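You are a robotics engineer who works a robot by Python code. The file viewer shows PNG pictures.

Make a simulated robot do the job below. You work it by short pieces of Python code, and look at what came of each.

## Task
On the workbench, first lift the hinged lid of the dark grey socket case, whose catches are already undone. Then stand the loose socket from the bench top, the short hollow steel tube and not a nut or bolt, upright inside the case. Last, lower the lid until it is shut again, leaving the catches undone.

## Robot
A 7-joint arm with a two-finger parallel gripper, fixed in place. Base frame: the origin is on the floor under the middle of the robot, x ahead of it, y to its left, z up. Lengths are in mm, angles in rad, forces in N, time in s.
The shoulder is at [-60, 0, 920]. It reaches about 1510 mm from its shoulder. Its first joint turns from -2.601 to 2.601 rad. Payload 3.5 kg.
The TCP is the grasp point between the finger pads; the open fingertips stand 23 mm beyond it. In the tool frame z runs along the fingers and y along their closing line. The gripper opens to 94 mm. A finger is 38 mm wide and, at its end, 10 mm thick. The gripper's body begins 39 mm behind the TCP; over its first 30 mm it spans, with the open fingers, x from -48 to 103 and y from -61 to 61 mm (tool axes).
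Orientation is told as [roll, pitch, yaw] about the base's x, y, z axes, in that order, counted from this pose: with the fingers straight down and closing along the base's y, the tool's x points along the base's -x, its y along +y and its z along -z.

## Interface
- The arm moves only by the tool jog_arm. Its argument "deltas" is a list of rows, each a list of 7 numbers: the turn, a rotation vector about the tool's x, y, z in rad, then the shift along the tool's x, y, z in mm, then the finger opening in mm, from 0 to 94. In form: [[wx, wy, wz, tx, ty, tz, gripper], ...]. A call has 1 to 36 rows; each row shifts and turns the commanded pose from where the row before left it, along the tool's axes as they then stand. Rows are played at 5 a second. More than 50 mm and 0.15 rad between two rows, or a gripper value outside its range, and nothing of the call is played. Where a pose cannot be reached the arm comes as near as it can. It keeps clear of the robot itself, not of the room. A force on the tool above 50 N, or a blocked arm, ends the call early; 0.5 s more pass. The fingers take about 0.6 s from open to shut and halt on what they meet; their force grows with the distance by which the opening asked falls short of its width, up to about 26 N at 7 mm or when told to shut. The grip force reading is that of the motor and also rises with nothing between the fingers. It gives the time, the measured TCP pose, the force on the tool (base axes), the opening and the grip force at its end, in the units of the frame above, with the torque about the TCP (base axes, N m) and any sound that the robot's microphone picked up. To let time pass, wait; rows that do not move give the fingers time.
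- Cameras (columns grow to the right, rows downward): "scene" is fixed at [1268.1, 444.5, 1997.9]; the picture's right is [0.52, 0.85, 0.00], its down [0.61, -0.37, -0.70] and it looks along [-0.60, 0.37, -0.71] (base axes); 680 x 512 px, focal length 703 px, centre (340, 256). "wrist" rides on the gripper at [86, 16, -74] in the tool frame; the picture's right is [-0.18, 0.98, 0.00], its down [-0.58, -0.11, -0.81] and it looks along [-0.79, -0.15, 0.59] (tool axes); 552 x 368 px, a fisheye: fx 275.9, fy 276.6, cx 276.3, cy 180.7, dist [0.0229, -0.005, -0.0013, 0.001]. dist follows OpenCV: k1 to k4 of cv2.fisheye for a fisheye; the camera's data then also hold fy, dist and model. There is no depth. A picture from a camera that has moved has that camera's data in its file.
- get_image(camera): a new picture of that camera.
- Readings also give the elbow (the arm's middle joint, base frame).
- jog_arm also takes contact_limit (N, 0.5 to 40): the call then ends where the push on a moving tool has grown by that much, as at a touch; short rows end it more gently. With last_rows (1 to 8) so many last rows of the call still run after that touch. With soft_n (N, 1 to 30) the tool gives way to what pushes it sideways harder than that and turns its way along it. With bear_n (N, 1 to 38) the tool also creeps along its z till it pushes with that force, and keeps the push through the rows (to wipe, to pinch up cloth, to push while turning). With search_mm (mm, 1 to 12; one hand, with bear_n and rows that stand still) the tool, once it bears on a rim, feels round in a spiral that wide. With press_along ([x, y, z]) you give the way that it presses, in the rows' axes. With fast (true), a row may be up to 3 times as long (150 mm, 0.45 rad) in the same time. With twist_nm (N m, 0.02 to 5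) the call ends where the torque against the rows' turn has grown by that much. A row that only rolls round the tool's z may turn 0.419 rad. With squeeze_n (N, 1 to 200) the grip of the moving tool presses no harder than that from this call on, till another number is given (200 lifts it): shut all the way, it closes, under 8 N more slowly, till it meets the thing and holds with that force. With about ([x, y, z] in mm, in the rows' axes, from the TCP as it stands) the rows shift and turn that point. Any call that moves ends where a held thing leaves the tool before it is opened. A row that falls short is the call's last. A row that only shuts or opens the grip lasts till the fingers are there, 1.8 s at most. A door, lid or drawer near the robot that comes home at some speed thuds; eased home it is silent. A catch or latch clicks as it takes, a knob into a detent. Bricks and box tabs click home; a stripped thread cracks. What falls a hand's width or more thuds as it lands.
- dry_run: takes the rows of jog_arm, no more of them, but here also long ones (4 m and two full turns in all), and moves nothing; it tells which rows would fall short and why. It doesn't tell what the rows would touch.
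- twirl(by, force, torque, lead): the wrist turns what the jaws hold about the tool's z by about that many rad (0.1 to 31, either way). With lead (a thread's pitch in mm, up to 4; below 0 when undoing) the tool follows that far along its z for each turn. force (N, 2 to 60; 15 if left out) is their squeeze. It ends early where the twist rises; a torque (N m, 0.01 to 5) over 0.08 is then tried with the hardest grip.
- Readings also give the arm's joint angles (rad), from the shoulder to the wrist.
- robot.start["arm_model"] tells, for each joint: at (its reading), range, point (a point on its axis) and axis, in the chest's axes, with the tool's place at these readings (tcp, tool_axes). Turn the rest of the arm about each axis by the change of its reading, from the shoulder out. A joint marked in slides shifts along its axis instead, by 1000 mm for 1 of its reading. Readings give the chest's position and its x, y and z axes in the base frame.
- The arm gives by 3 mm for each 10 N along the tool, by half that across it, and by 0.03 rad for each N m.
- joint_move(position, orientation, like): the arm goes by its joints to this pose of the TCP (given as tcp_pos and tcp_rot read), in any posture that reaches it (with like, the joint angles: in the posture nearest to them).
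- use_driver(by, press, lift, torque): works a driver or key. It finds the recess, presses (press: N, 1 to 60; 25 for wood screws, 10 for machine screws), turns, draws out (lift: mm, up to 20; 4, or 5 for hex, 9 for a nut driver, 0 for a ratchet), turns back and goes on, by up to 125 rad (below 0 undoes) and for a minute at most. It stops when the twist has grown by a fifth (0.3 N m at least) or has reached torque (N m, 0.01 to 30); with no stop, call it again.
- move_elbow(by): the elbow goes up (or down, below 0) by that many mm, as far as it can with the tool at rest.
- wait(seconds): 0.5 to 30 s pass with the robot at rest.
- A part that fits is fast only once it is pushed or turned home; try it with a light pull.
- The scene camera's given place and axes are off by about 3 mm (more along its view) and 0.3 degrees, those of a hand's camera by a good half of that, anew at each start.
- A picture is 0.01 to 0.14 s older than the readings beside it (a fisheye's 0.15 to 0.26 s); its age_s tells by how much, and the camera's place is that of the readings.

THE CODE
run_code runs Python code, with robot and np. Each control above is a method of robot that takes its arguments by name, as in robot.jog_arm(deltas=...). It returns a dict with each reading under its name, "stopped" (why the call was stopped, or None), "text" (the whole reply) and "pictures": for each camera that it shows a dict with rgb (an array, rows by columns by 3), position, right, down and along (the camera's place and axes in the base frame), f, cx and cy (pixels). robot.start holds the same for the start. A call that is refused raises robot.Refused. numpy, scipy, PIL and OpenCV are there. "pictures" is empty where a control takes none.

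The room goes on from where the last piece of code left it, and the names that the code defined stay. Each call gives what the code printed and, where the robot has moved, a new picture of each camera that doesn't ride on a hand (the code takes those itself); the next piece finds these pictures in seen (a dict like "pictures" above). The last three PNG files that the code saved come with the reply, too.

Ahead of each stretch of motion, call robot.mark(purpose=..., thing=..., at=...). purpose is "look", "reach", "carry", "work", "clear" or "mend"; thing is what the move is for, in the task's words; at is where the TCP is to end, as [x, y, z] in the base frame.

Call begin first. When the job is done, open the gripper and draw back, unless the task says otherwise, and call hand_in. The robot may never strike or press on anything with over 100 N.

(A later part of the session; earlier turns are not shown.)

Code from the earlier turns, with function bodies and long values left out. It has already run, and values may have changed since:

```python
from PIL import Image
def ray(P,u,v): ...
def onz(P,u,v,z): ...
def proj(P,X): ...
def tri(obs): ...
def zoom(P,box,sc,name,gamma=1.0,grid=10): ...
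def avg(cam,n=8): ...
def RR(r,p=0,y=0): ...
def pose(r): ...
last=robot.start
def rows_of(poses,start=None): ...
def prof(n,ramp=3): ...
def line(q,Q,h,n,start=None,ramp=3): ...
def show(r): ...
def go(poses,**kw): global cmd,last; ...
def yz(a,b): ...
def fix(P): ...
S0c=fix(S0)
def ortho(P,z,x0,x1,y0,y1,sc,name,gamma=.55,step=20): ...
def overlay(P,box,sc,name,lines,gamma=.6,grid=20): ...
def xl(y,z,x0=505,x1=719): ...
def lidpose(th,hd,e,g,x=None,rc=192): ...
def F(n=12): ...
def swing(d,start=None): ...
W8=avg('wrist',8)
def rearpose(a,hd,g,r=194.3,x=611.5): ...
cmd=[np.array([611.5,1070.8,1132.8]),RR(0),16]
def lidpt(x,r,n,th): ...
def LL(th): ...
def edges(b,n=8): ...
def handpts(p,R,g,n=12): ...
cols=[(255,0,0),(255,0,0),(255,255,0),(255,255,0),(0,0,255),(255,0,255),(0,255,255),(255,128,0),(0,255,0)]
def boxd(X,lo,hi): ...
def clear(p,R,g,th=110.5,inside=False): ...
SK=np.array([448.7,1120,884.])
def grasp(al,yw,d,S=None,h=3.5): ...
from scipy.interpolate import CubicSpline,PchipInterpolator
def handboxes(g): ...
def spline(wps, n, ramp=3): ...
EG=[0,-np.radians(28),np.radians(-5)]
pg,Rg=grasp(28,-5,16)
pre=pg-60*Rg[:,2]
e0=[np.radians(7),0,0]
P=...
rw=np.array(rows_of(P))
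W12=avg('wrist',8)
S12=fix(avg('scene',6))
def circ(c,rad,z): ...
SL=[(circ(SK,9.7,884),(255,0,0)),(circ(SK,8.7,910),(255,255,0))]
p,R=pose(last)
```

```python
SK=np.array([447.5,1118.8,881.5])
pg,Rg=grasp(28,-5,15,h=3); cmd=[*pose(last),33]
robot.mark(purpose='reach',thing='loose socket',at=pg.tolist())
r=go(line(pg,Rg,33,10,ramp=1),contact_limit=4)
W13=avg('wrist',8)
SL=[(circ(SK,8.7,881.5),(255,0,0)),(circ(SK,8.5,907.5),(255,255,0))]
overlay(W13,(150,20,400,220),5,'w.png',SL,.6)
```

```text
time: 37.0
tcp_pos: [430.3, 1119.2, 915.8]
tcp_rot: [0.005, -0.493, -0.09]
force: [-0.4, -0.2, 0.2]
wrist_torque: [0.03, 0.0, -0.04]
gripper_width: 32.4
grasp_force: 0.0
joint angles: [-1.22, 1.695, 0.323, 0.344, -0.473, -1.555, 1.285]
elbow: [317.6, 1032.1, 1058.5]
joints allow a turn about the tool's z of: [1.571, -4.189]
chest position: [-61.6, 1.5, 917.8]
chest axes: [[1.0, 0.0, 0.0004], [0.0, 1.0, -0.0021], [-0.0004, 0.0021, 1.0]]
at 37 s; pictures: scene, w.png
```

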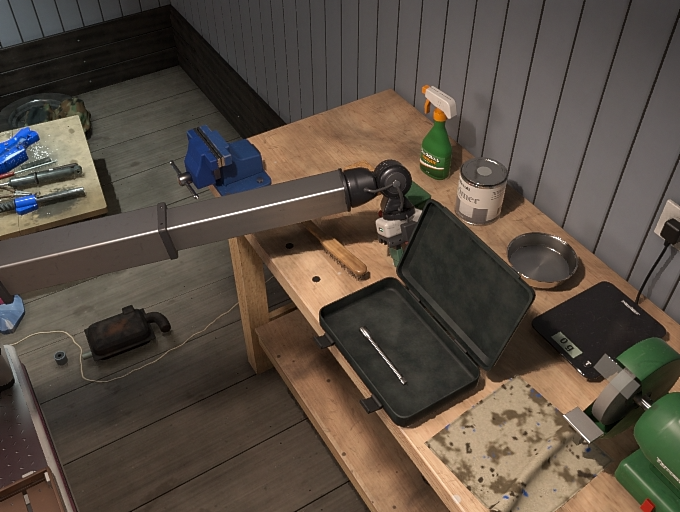

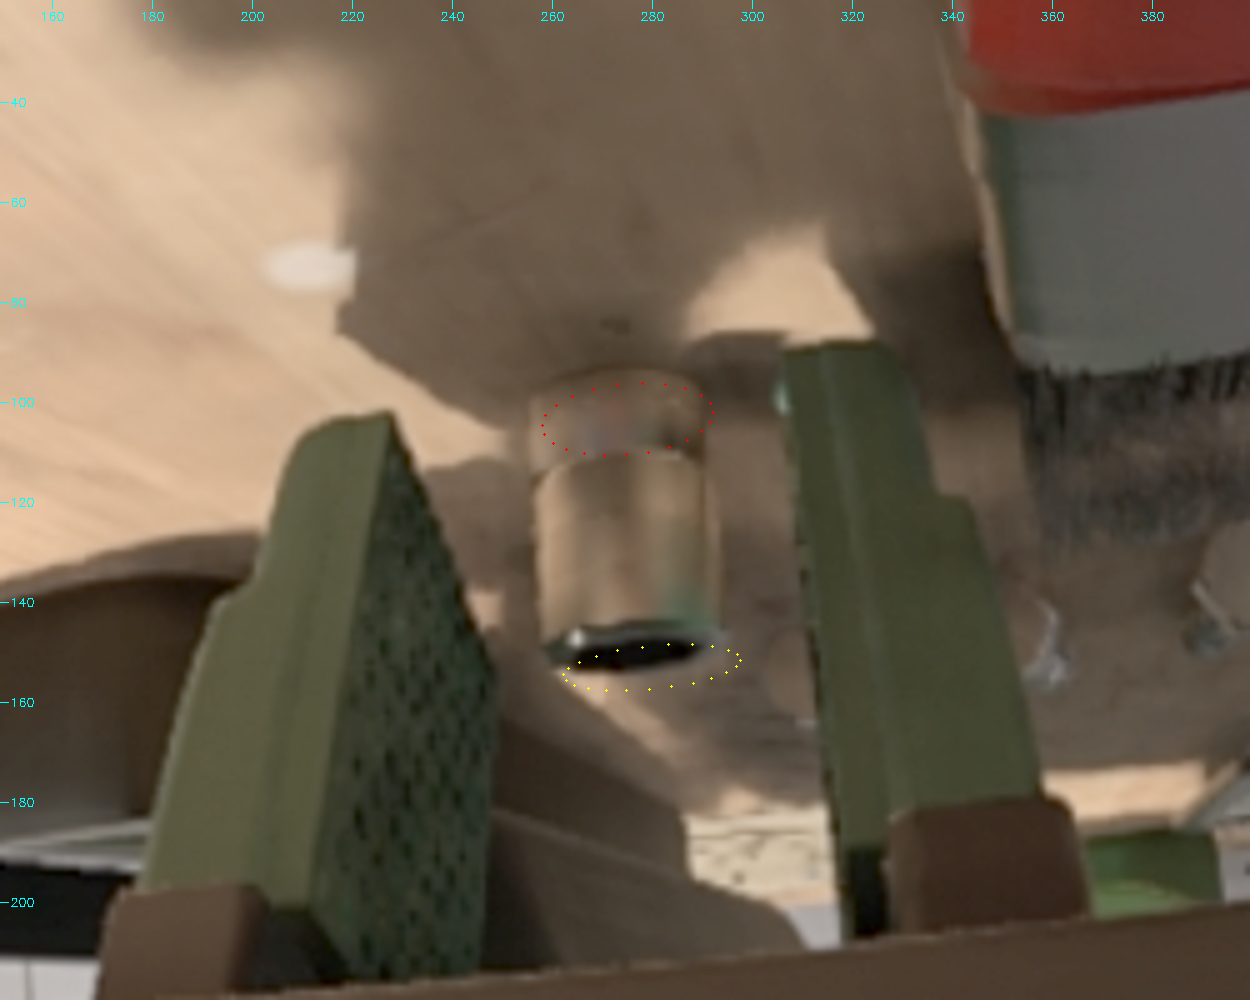

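```python
print('top',tri([(W12,274.5,80.3),(W13,276.5,149)]),'spot',tri([(W12,228,18.7),(W13,211.5,72.5)]))
print('top3',tri([(W12,274.5,80.3),(W13,276.5,149),(S0c,410.3,262.3)]))
q=cmd[0]+[2.5,0,-2.5]
robot.mark(purpose='reach',thing='loose socket',at=q.tolist())
r=go([(q,Rg,33)],contact_limit=4)
if not r['stopped']:
    r=go([(q,Rg,0)]*3,squeeze_n=20)
W14=avg('wrist',8)
overlay(W14,(150,20,400,220),5,'w.png',SL,.6)
```

```text
top (array([ 450.435, 1116.156,  904.273]), [array([ 0.7, -0. ]), array([-0.9,  0. ])]) spot (array([ 412.961, 1100.103,  876.719]), [array([0.9, 0.3]), array([-1.3, -0.3])])
top3 (array([ 446.169, 1118.442,  906.703]), [array([ 2.8, -0.5]), array([1.9, 2.2]), array([-1.2,  0.5])])
time: 37.7
tcp_pos: [433.4, 1119.7, 912.8]
tcp_rot: [0.003, -0.493, -0.09]
force: [-0.6, -0.3, 0.8]
wrist_torque: [-0.01, -0.02, 0.05]
gripper_width: 32.4
grasp_force: 0.0
joint angles: [-1.218, 1.693, 0.323, 0.344, -0.471, -1.553, 1.285]
elbow: [318.8, 1032.6, 1055.3]
joints allow a turn about the tool's z of: [1.571, -4.189]
chest position: [-61.6, 1.5, 917.8]
chest axes: [[1.0, 0.0, 0.0004], [0.0, 1.0, -0.0021], [-0.0004, 0.0021, 1.0]]
time: 39.0
tcp_pos: [433.4, 1120.3, 913.7]
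tcp_rot: [0.001, -0.495, -0.08]
force: [0.3, -0.5, 0.3]
mean force: [-0.1, -0.39, 0.1]
wrist_torque: [-0.03, -0.02, -0.01]
gripper_width: 18.2
grasp_force: 17.2
joint angles: [-1.22, 1.693, 0.323, 0.344, -0.475, -1.55, 1.276]
elbow: [320.5, 1030.7, 1055.8]
joints allow a turn about the tool's z of: [1.571, -4.189]
chest position: [-61.6, 1.5, 917.8]
chest axes: [[1.0, 0.0, 0.0004], [0.0, 1.0, -0.0021], [-0.0004, 0.0021, 1.0]]
at 39 s; pictures: scene, w.png
```

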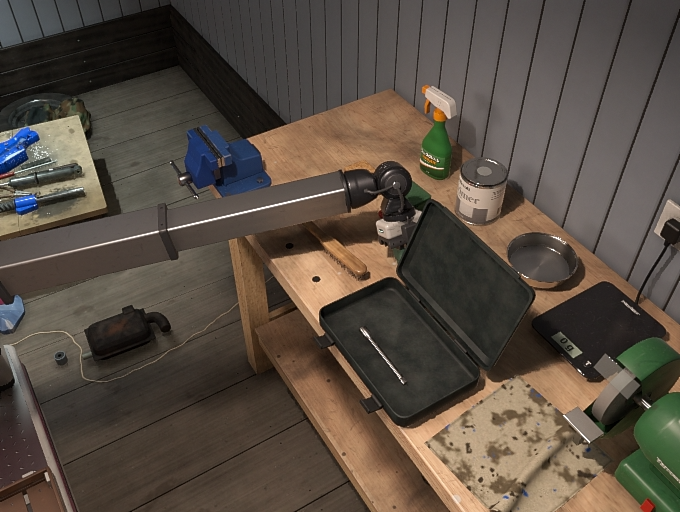

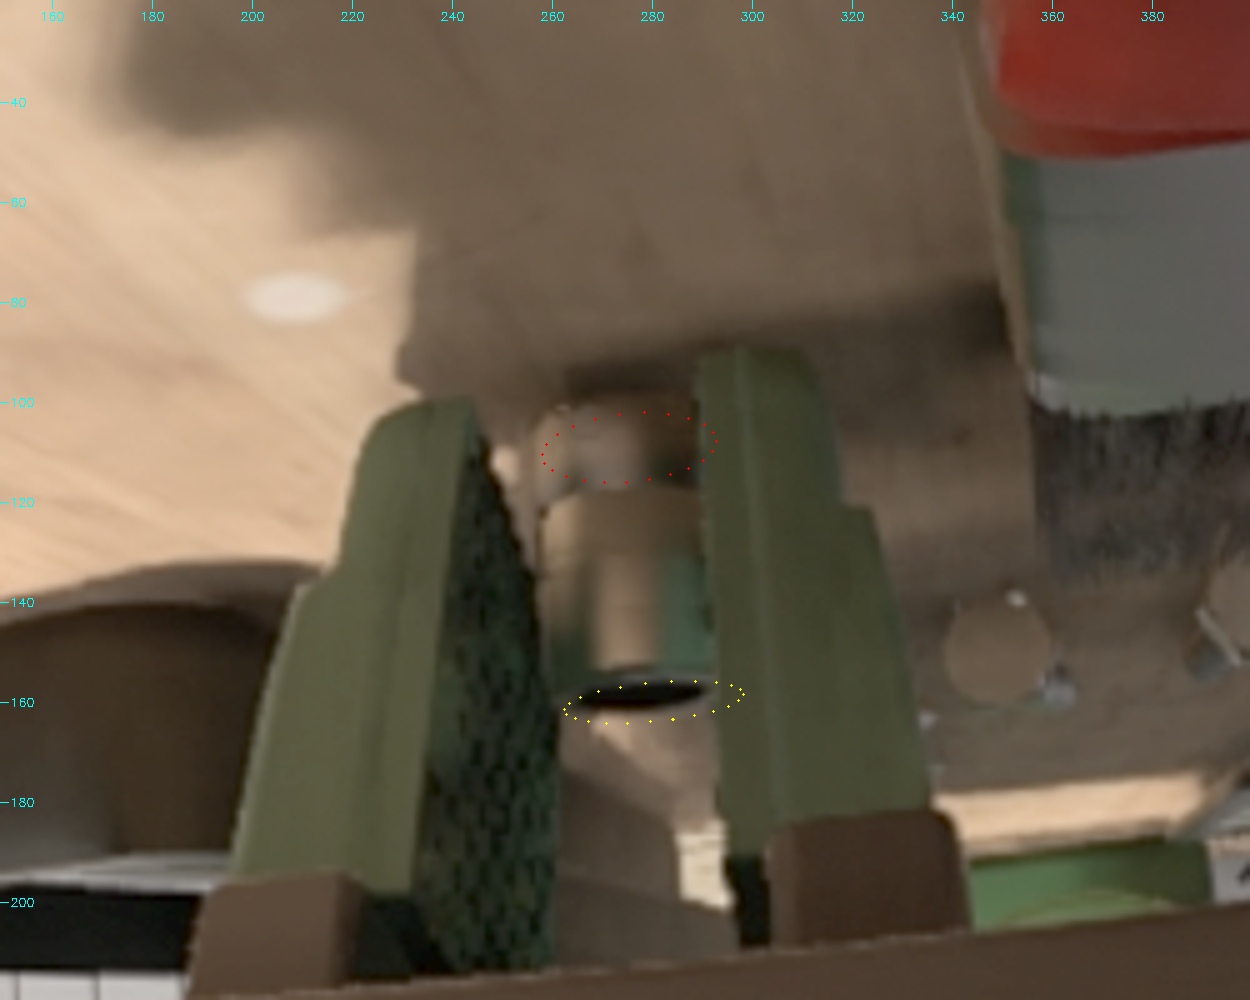

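```python
pG=cmd[0].copy()
P=spline([(pG,EG,0),(pG-40*Rg[:,2]+[-3,0,0],EG,0),([403,1090,975],EG,0),([425,1015,982],EG,0),([500,1000,980],EG,0),([590,1000,968],EG,0),([615,1000,933],EG,0)],20,4)
for q in P: print(q[0],clear(q[0],q[1],18))
print(robot.dry_run(deltas=rows_of(P))['text'])
ok=min(min(clear(q[0],q[1],18).values()) for q in P[2:])>12
if ok:
    robot.mark(purpose='carry',thing='loose socket',at=P[-1][0].tolist())
    r=go(P)
    W15=avg('wrist',8);S15=fix(avg('scene',6))
    zoom(W15,(150,20,400,220),5,'w.png',.6,20)
    zoom(S15,(280,200,520,440),5,'s.png',0.6,20);
```

```text
[ 432.004 1120.601  915.625] {'lid': 5.4, 'paint': 12.5, 'wire': 43.0, 'bench': 2.4, 'walls': 32.2}
[ 426.24  1121.27   924.135] {'lid': 9.2, 'paint': 15.9, 'wire': 48.4, 'bench': 10.9, 'walls': 33.9}
[ 418.755 1121.689  936.106] {'lid': 14.6, 'paint': 16.6, 'wire': 56.9, 'bench': 22.9, 'walls': 37.6}
[ 411.602 1120.929  950.601] {'lid': 21.2, 'paint': 25.5, 'wire': 67.2, 'bench': 37.4, 'walls': 45.5}
[ 404.744 1104.073  968.558] {'lid': 25.9, 'paint': 50.1, 'wire': 55.0, 'bench': 55.3, 'walls': 52.2}
[ 403.334 1082.636  976.321] {'lid': 26.5, 'paint': 71.1, 'wire': 41.2, 'bench': 63.1, 'walls': 56.7}
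[ 407.498 1056.65   979.392] {'lid': 26.1, 'paint': 94.2, 'wire': 32.3, 'bench': 66.2, 'walls': 56.3}
[ 415.214 1030.906  981.324] {'lid': 40.9, 'paint': 117.8, 'wire': 34.1, 'bench': 68.1, 'walls': 54.1}
[ 424.939 1015.046  982.   ] {'lid': 49.0, 'paint': 130.4, 'wire': 34.8, 'bench': 68.8, 'walls': 50.1}
[ 441.64  1008.032  981.769] {'lid': 47.9, 'paint': 135.7, 'wire': 35.7, 'bench': 68.5, 'walls': 42.0}
[ 466.786 1002.769  981.152] {'lid': 45.9, 'paint': 139.5, 'wire': 48.2, 'bench': 67.9, 'walls': 34.9}
[ 493.327 1000.142  980.274] {'lid': 42.9, 'paint': 141.1, 'wire': 66.8, 'bench': 67.0, 'walls': 38.9}
[ 517.392 1000.     979.066] {'lid': 42.6, 'paint': 140.5, 'wire': 65.6, 'bench': 65.8, 'walls': 52.2}
[ 542.635 1000.     976.95 ] {'lid': 41.9, 'paint': 139.2, 'wire': 63.5, 'bench': 63.7, 'walls': 50.9}
[ 566.806 1000.     973.65 ] {'lid': 40.7, 'paint': 137.4, 'wire': 63.0, 'bench': 60.4, 'walls': 49.0}
[ 587.244 1000.     968.912] {'lid': 39.1, 'paint': 134.8, 'wire': 67.9, 'bench': 55.7, 'walls': 46.5}
[ 599.961 1000.     960.172] {'lid': 36.0, 'paint': 130.4, 'wire': 69.9, 'bench': 46.9, 'walls': 42.9}
[ 608.084 1000.     947.555] {'lid': 31.6, 'paint': 125.0, 'wire': 69.1, 'bench': 34.3, 'walls': 39.1}
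[ 612.83  1000.     937.876] {'lid': 28.2, 'paint': 121.7, 'wire': 68.8, 'bench': 24.6, 'walls': 30.7}
[ 615. 1000.  933.] {'lid': 26.5, 'paint': 120.4, 'wire': 68.4, 'bench': 19.8, 'walls': 26.9}
every row is in reach
time: 43.6
tcp_pos: [614.0, 1000.6, 933.2]
tcp_rot: [0.002, -0.494, -0.08]
force: [-0.7, 0.0, -0.4]
wrist_torque: [0.03, 0.01, 0.01]
gripper_width: 18.2
grasp_force: 18.1
joint angles: [-1.038, 1.714, 0.309, 0.328, -0.442, -1.489, 1.107]
elbow: [481.5, 918.7, 1072.4]
joints allow a turn about the tool's z of: [1.745, -4.014]
chest position: [-61.5, 1.3, 917.8]
chest axes: [[1.0, -0.0001, 0.0003], [0.0001, 1.0, -0.0019], [-0.0003, 0.0019, 1.0]]
at 44 s; pictures: scene, w.png, s.png
```

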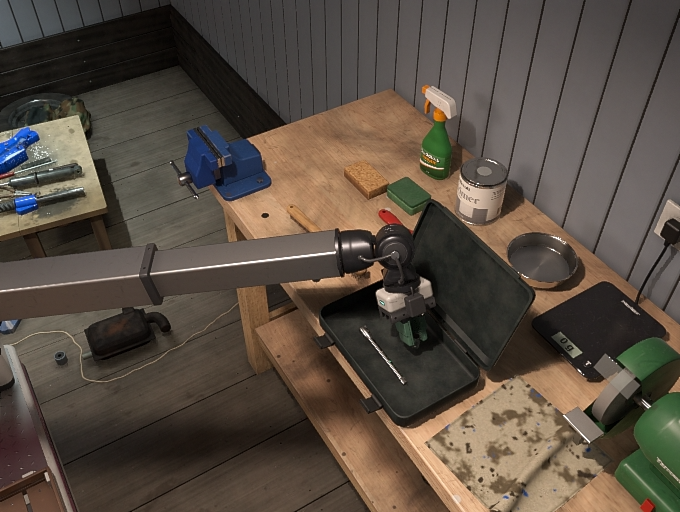

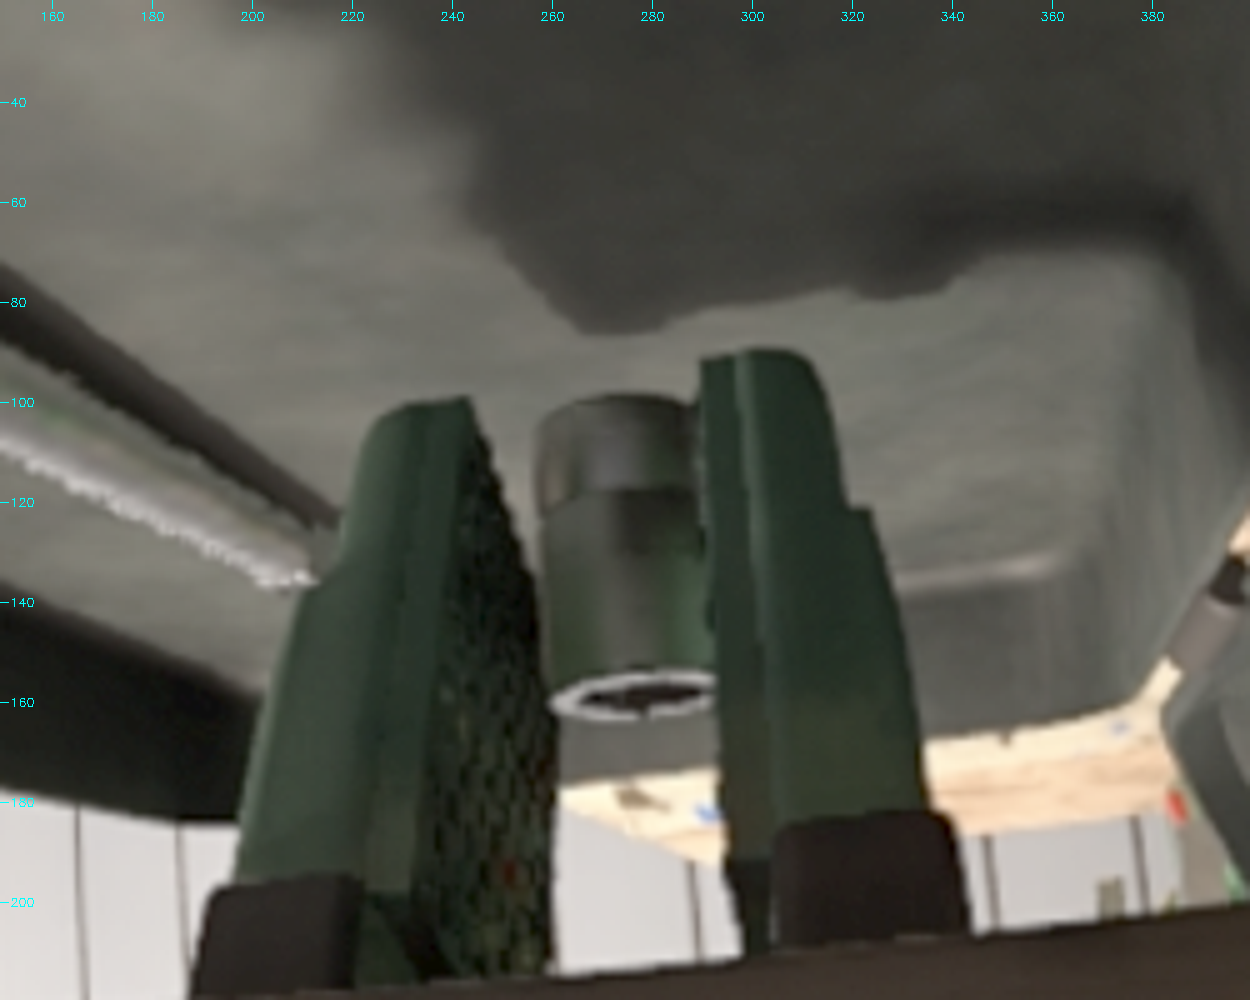

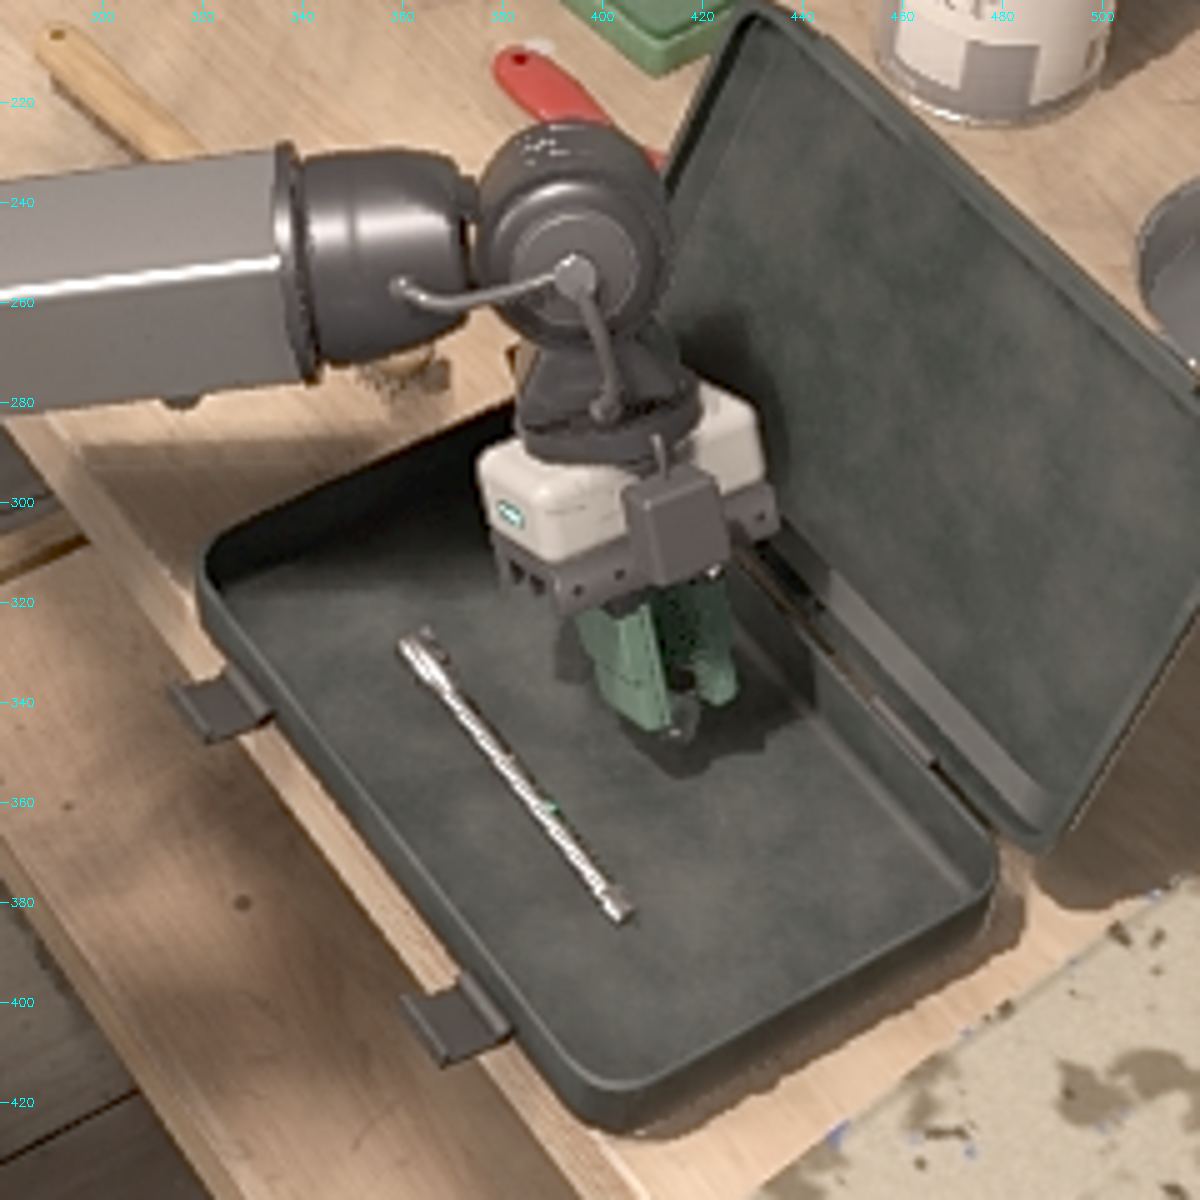

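```python
robot.mark(purpose='carry',thing='loose socket',at=[615,1000,916])
zs=[929,925,922,920.5,919,917.5,916,914.5,913]
r=go([(np.array([615,1000,z]),Rg,0) for z in zs],contact_limit=2)
W16=avg('wrist',8)
zoom(W16,(150,20,400,220),5,'w.png',.6,20);
```

```text
time: 46.1
tcp_pos: [613.5, 1001.0, 916.6]
tcp_rot: [0.003, -0.496, -0.08]
force: [0.1, 0.2, 0.5]
wrist_torque: [-0.04, 0.0, 0.03]
gripper_width: 18.2
grasp_force: 17.6
joint angles: [-1.038, 1.7, 0.309, 0.328, -0.442, -1.475, 1.112]
elbow: [481.9, 917.1, 1058.2]
joints allow a turn about the tool's z of: [1.745, -4.014]
chest position: [-61.5, 1.3, 917.8]
chest axes: [[1.0, 0.0, 0.0003], [0.0, 1.0, -0.0019], [-0.0003, 0.0019, 1.0]]
stopped in row 9: the force on the tool changed by as much as was asked; the commanded pose now lies on the row's line, as far along as the tool got
at 46 s; pictures: scene, w.png
```

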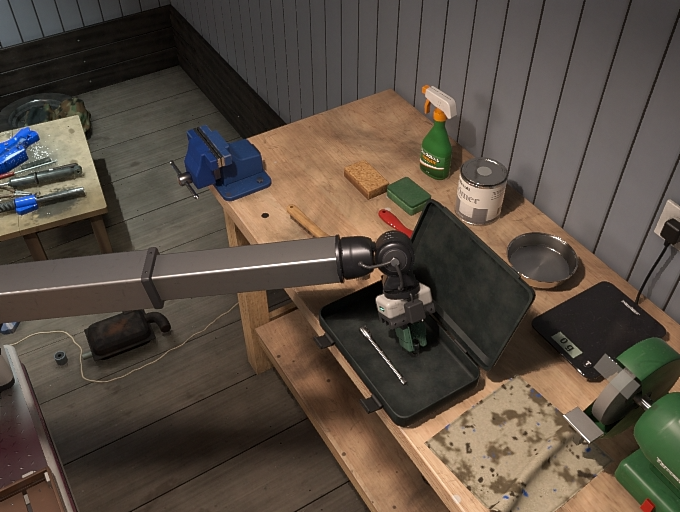

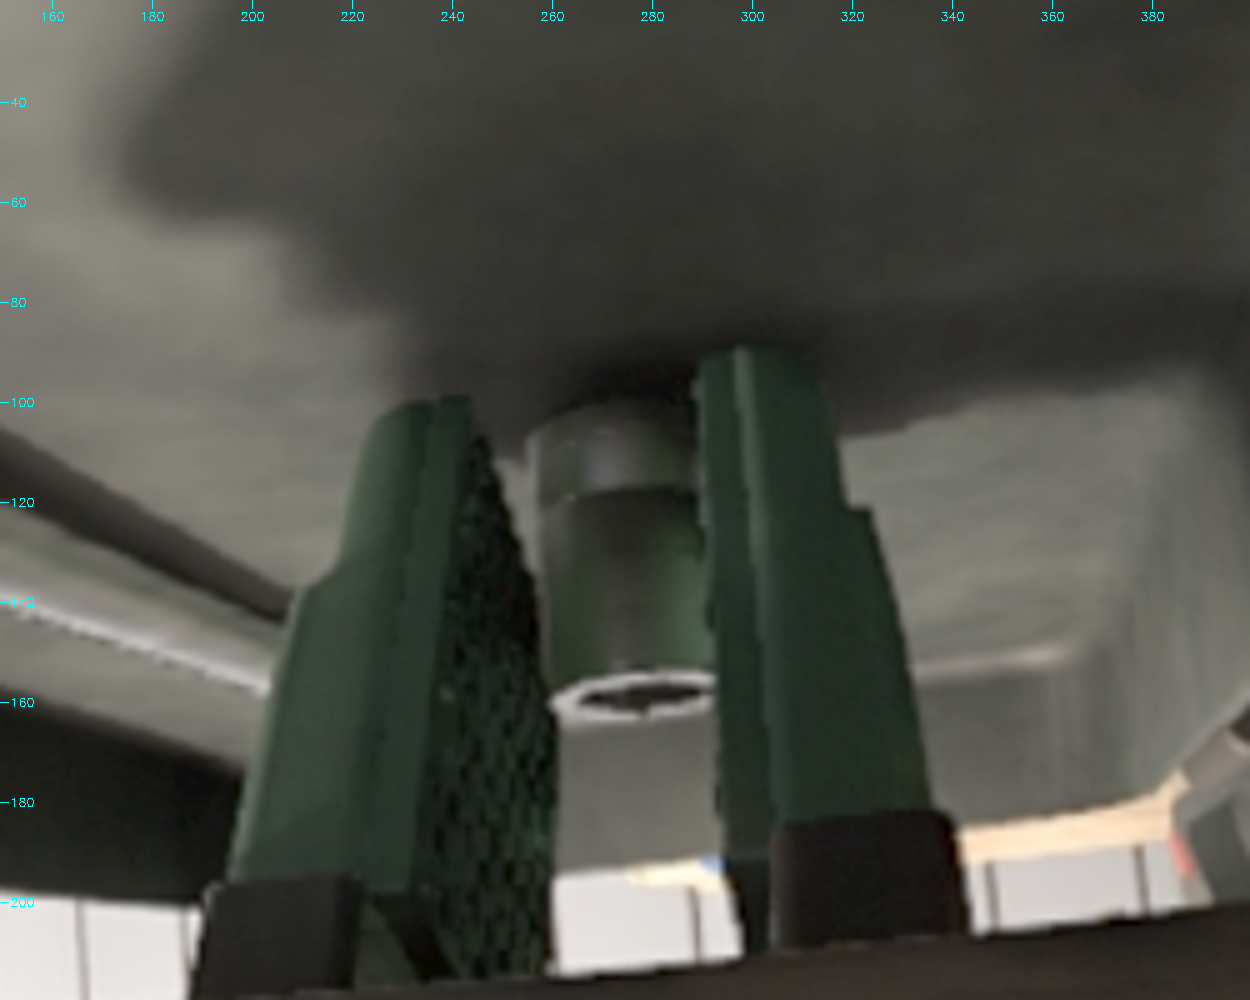

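```python
p,R=pose(last); cmd=[p,R,0]
q=p-35*R[:,2]
robot.mark(purpose='clear',thing='loose socket',at=q.tolist())
r=go([(p,R,26),(p,R,40)]+line(q,R,40,4,start=(p,R,40),ramp=1))
W17=avg('wrist',8);S17=fix(avg('scene',6))
zoom(W17,(150,0,400,200),5,'w.png',.6,20)
H=np.array([1065.5,914.])
pe,Re,_=rearpose(117,77,40,r=194.7); E1=[np.radians(13),0,0]
P=spline([(cmd[0],last['tcp_rot'],40),([596,1010,1000],[.04,-.38,-.06],40),([605,1045,1095],[.15,-.14,-.02],40),([611.5,1090,1136],E1,40),([611.5,1122,1133],E1,40),(pe+[0,-1,10],E1,40)],14,3)
P+=[(pe+[0,0,4],Re,40),(pe,Re,40)]
for q in P: print(q[0],clear(*q))
print(robot.dry_run(deltas=rows_of(P))['text'])
```

```text
time: 48.3
tcp_pos: [596.3, 1002.2, 947.4]
tcp_rot: [0.002, -0.486, -0.082]
force: [0.1, -0.5, 0.3]
wrist_torque: [-0.02, 0.02, -0.01]
gripper_width: 40.5
grasp_force: 0.1
joint angles: [-1.051, 1.726, 0.307, 0.326, -0.436, -1.506, 1.112]
elbow: [467.4, 918.7, 1086.8]
joints allow a turn about the tool's z of: [1.745, -4.014]
chest position: [-61.5, 1.3, 917.8]
chest axes: [[1.0, -0.0001, 0.0003], [0.0001, 1.0, -0.0019], [-0.0003, 0.0019, 1.0]]
[ 596.617 1002.767  953.518] {'lid': 30.2, 'paint': 126.9, 'wire': 64.1, 'bench': 40.2, 'walls': 27.7}
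[ 596.252 1004.163  965.717] {'lid': 34.1, 'paint': 134.3, 'wire': 74.6, 'bench': 52.4, 'walls': 32.1}
[ 596.028 1006.923  983.774] {'lid': 39.2, 'paint': 147.3, 'wire': 93.0, 'bench': 70.3, 'walls': 44.6}
[ 596.09  1011.575 1007.333] {'lid': 44.2, 'paint': 167.3, 'wire': 119.8, 'bench': 93.8, 'walls': 65.6}
[ 597.408 1017.741 1031.149] {'lid': 46.8, 'paint': 182.4, 'wire': 149.0, 'bench': 117.5, 'walls': 89.1}
[ 599.796 1025.576 1054.669] {'lid': 47.7, 'paint': 193.5, 'wire': 179.0, 'bench': 141.0, 'walls': 113.3}
[ 602.61  1035.023 1076.84 ] {'lid': 46.8, 'paint': 206.2, 'wire': 208.1, 'bench': 163.2, 'walls': 136.3}
[ 605.214 1046.047 1096.658] {'lid': 43.7, 'paint': 218.8, 'wire': 222.0, 'bench': 183.1, 'walls': 154.5}
[ 608.382 1061.189 1117.673] {'lid': 37.2, 'paint': 233.9, 'wire': 237.8, 'bench': 204.2, 'walls': 172.9}
[ 611.104 1080.485 1133.755] {'lid': 26.1, 'paint': 245.9, 'wire': 251.5, 'bench': 220.6, 'walls': 187.6}
[ 611.5   1104.463 1135.459] {'lid': 16.4, 'paint': 243.6, 'wire': 256.1, 'bench': 222.3, 'walls': 189.8}
[ 611.5   1122.011 1132.996] {'lid': 15.8, 'paint': 237.3, 'wire': 258.0, 'bench': 219.8, 'walls': 189.4}
[ 611.5   1127.03  1123.166] {'lid': 8.3, 'paint': 227.8, 'wire': 252.3, 'bench': 210.0, 'walls': 180.6}
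[ 611.5   1128.231 1115.39 ] {'lid': 1.5, 'paint': 221.0, 'wire': 247.3, 'bench': 202.2, 'walls': 173.3}
[ 611.5   1129.231 1109.39 ] {'lid': -3.8, 'paint': 215.8, 'wire': 243.5, 'bench': 196.2, 'walls': 167.6}
[ 611.5   1129.231 1105.39 ] {'lid': -4.8, 'paint': 212.4, 'wire': 240.9, 'bench': 192.2, 'walls': 163.7}
every row is in reach
at 48 s; pictures: scene, w.png
```

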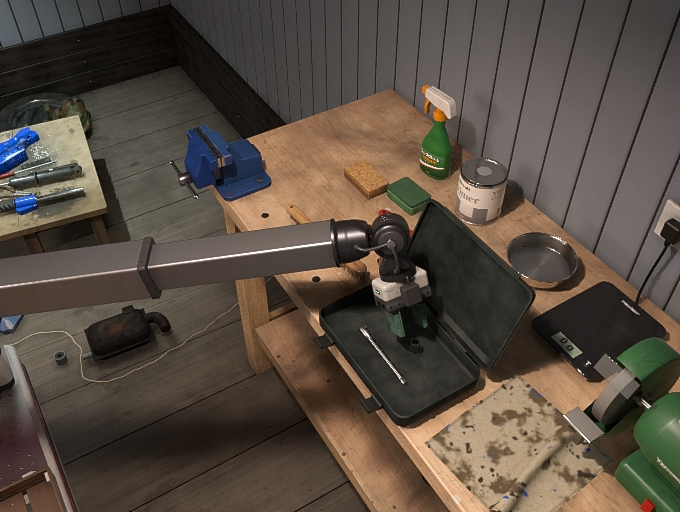

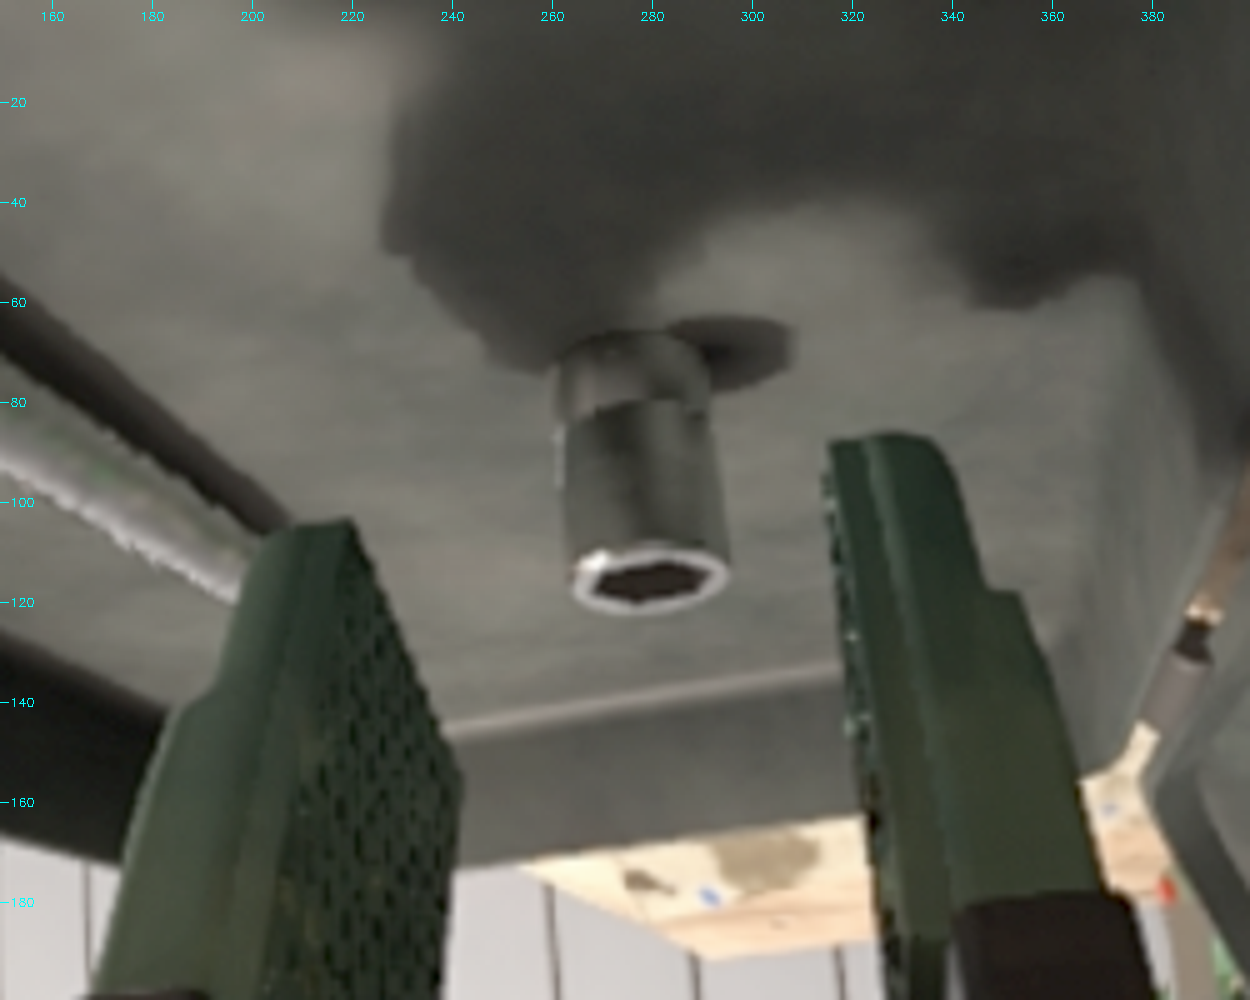

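```python
robot.mark(purpose='reach',thing='lid of the socket case',at=pe.tolist())
r=go(P[:-1])
W18=avg('wrist',8);S18=fix(avg('scene',6))
overlay(W18,(150,0,450,220),4,'w.png',LL(110.5),.4)
print(cmd[0])
```

```text
time: 51.8
tcp_pos: [611.5, 1127.3, 1109.2]
tcp_rot: [0.229, 0.002, 0.0]
force: [0.5, 0.7, -0.1]
wrist_torque: [-0.04, 0.02, -0.01]
gripper_width: 40.5
grasp_force: 0.1
joint angles: [-1.016, 1.845, 0.386, 0.403, 0.122, -1.649, 1.04]
elbow: [564.1, 1001.9, 1253.0]
joints allow a turn about the tool's z of: [1.92, -4.014]
chest position: [-61.5, 1.4, 917.8]
chest axes: [[1.0, 0.0, 0.0003], [0.0, 1.0, -0.002], [-0.0003, 0.002, 1.0]]
[ 611.5   1129.231 1109.39 ]
at 52 s; pictures: scene, w.png
```

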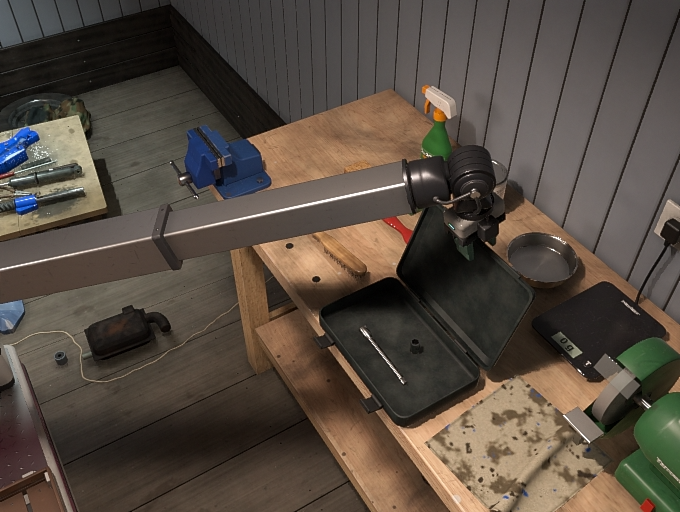

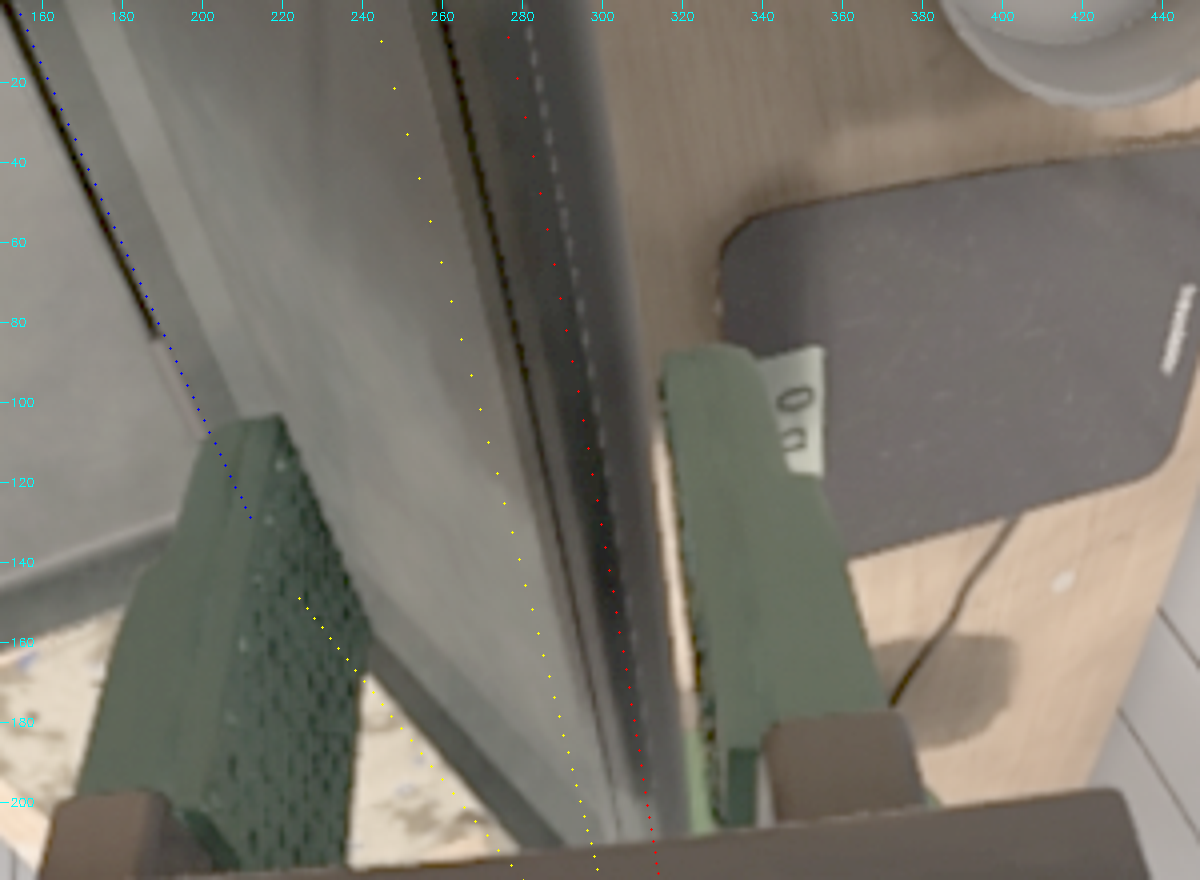

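```python
H=np.array([1065.5,915.])
cmd=[np.array([611.5,1128.2,1109.3]),cmd[1],40]
seq=[(115.3,77.5,40),(113,79,40),(110,81,40),(107,83,40),(104,85,36),(101,86.5,32),(98.5,88,28),(96.3,89,24),(94.7,89.7,20),(93.7,90,16)]
P=[rearpose(*s,r=194.3) for s in seq]
P+=[(P[-1][0],P[-1][1],16)]
print(P[-1][0],robot.dry_run(deltas=rows_of(P))['text'])
robot.mark(purpose='work',thing='lid of the socket case',at=P[-1][0].tolist())
r=go(P+[(P[-1][0],P[-1][1],0)]*3,squeeze_n=200)
W19=avg('wrist',8);S19=fix(avg('scene',6))
a=zoom(W19,(200,0,340,220),5,'w.png',.4,20);b=zoom(W8,(200,0,340,220),5,'w.png',.4,20)
Image.fromarray(np.hstack([a,b])).save('w.png')
ortho(S19,916,400,820,820,1180,3,'o1.png')
```

```text
[ 611.5   1070.039 1131.895] every row is in reach
time: 54.9
tcp_pos: [613.0, 1069.7, 1131.9]
tcp_rot: [0.002, 0.002, -0.002]
force: [-0.3, 0.1, 0.0]
mean force: [0.18, 0.06, -0.26]
wrist_torque: [-0.02, -0.06, 0.04]
gripper_width: 4.9
grasp_force: 26.0
joint angles: [-1.007, 1.868, 0.38, 0.398, 0.005, -1.866, 1.011]
elbow: [564.4, 984.5, 1275.7]
joints allow a turn about the tool's z of: [1.92, -4.014]
chest position: [-61.5, 1.4, 917.8]
chest axes: [[1.0, 0.0, 0.0003], [0.0, 1.0, -0.002], [-0.0003, 0.002, 1.0]]
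at 55 s; pictures: scene, w.png, o1.png
```

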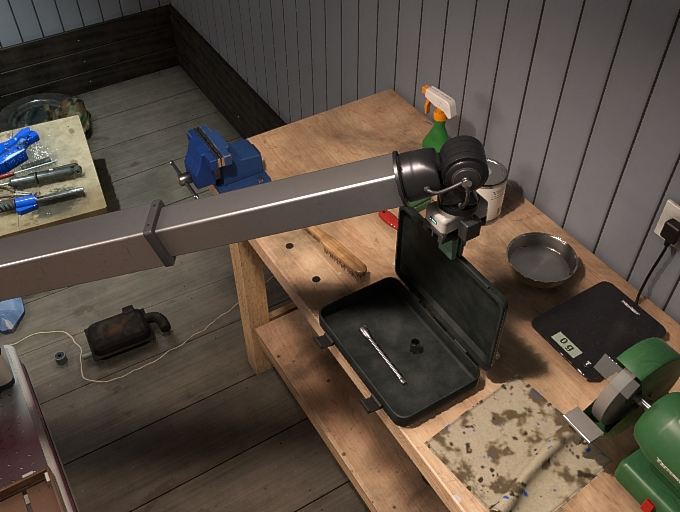

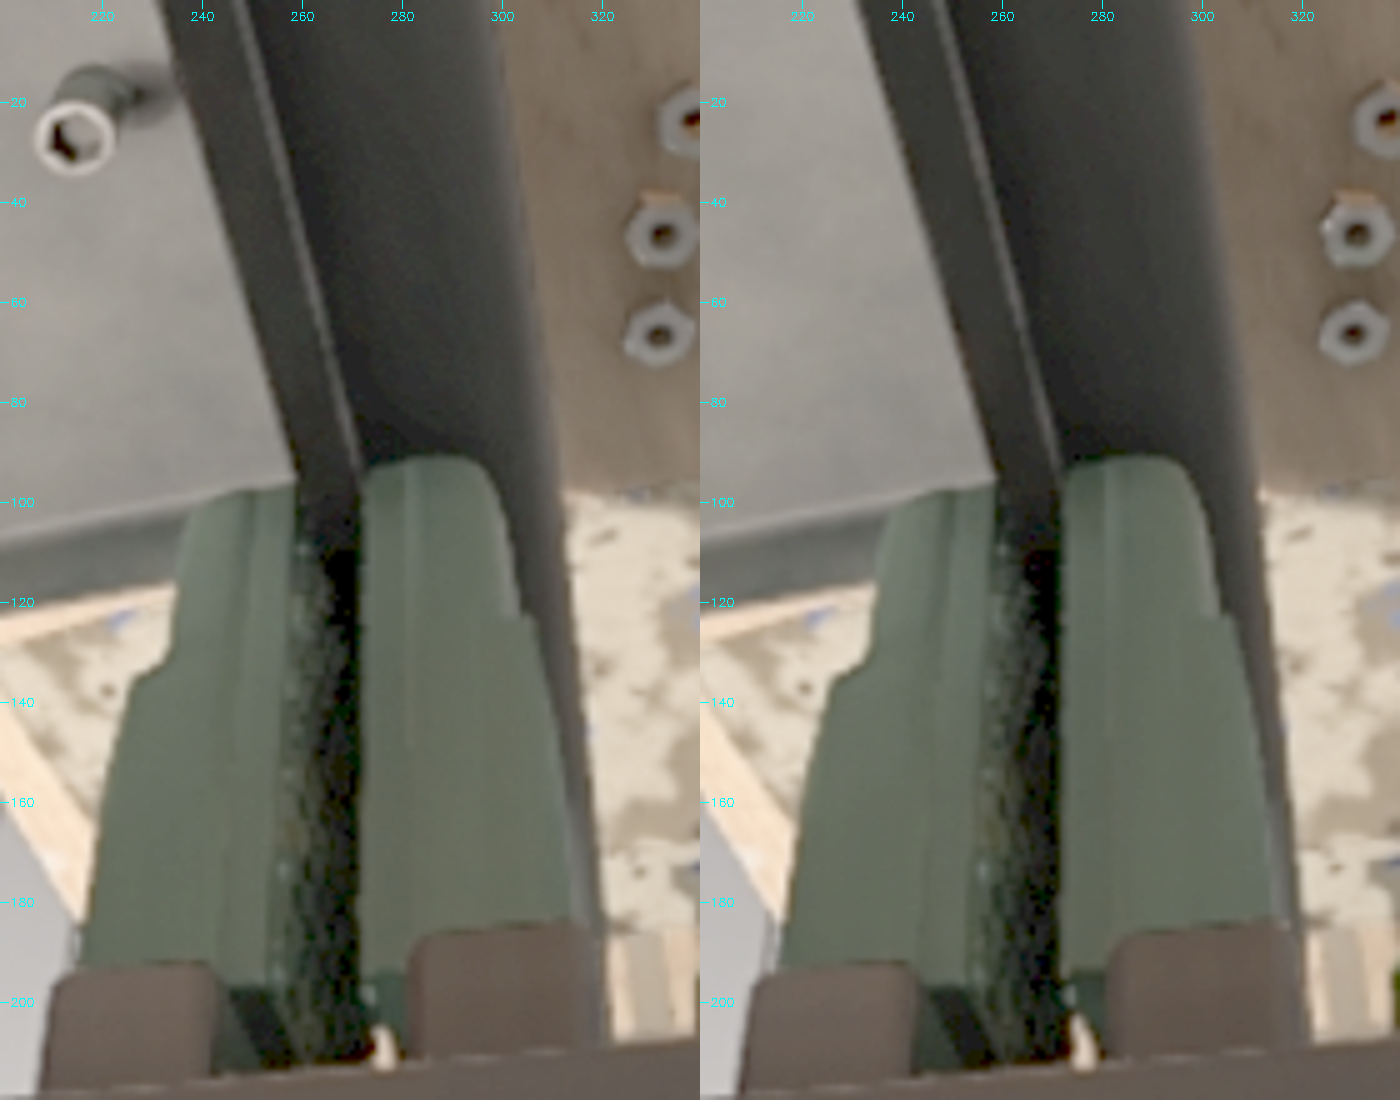

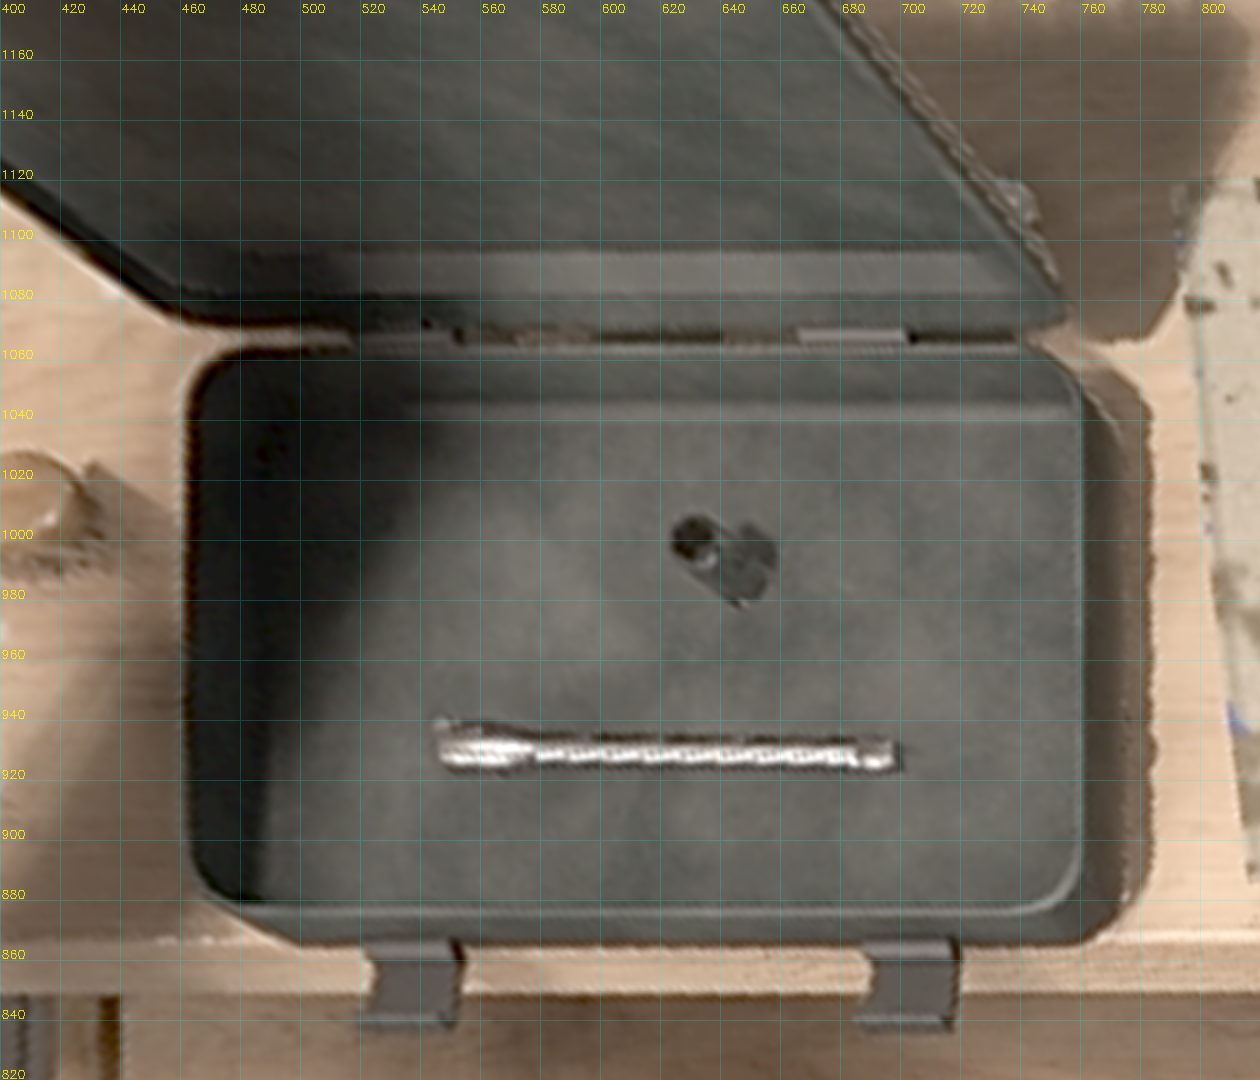

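```python
c90=list(cmd)
P=[swing(-45*s,c90) for s in prof(13,2)]
robot.mark(purpose='work',thing='lid of the socket case',at=P[-1][0].tolist())
r=go(P); print(cmd[0])
S20=fix(avg('scene',4))
ortho(S20,916,400,820,820,1180,3,'o1.png')
```

```text
time: 58.0
tcp_pos: [612.0, 914.6, 1070.8]
tcp_rot: [0.786, 0.001, -0.001]
force: [0.9, -0.6, 0.6]
wrist_torque: [0.06, 0.03, 0.03]
gripper_width: 4.9
grasp_force: 26.8
joint angles: [-0.867, 1.831, 0.258, 0.276, 0.508, -1.223, 0.846]
elbow: [552.0, 715.9, 1171.1]
joints allow a turn about the tool's z of: [2.094, -3.84]
chest position: [-61.5, 1.0, 917.8]
chest axes: [[1.0, 0.0, 0.0003], [0.0, 1.0, -0.0015], [-0.0003, 0.0015, 1.0]]
[ 611.5    915.341 1071.577]
at 58 s; pictures: scene, o1.png
```

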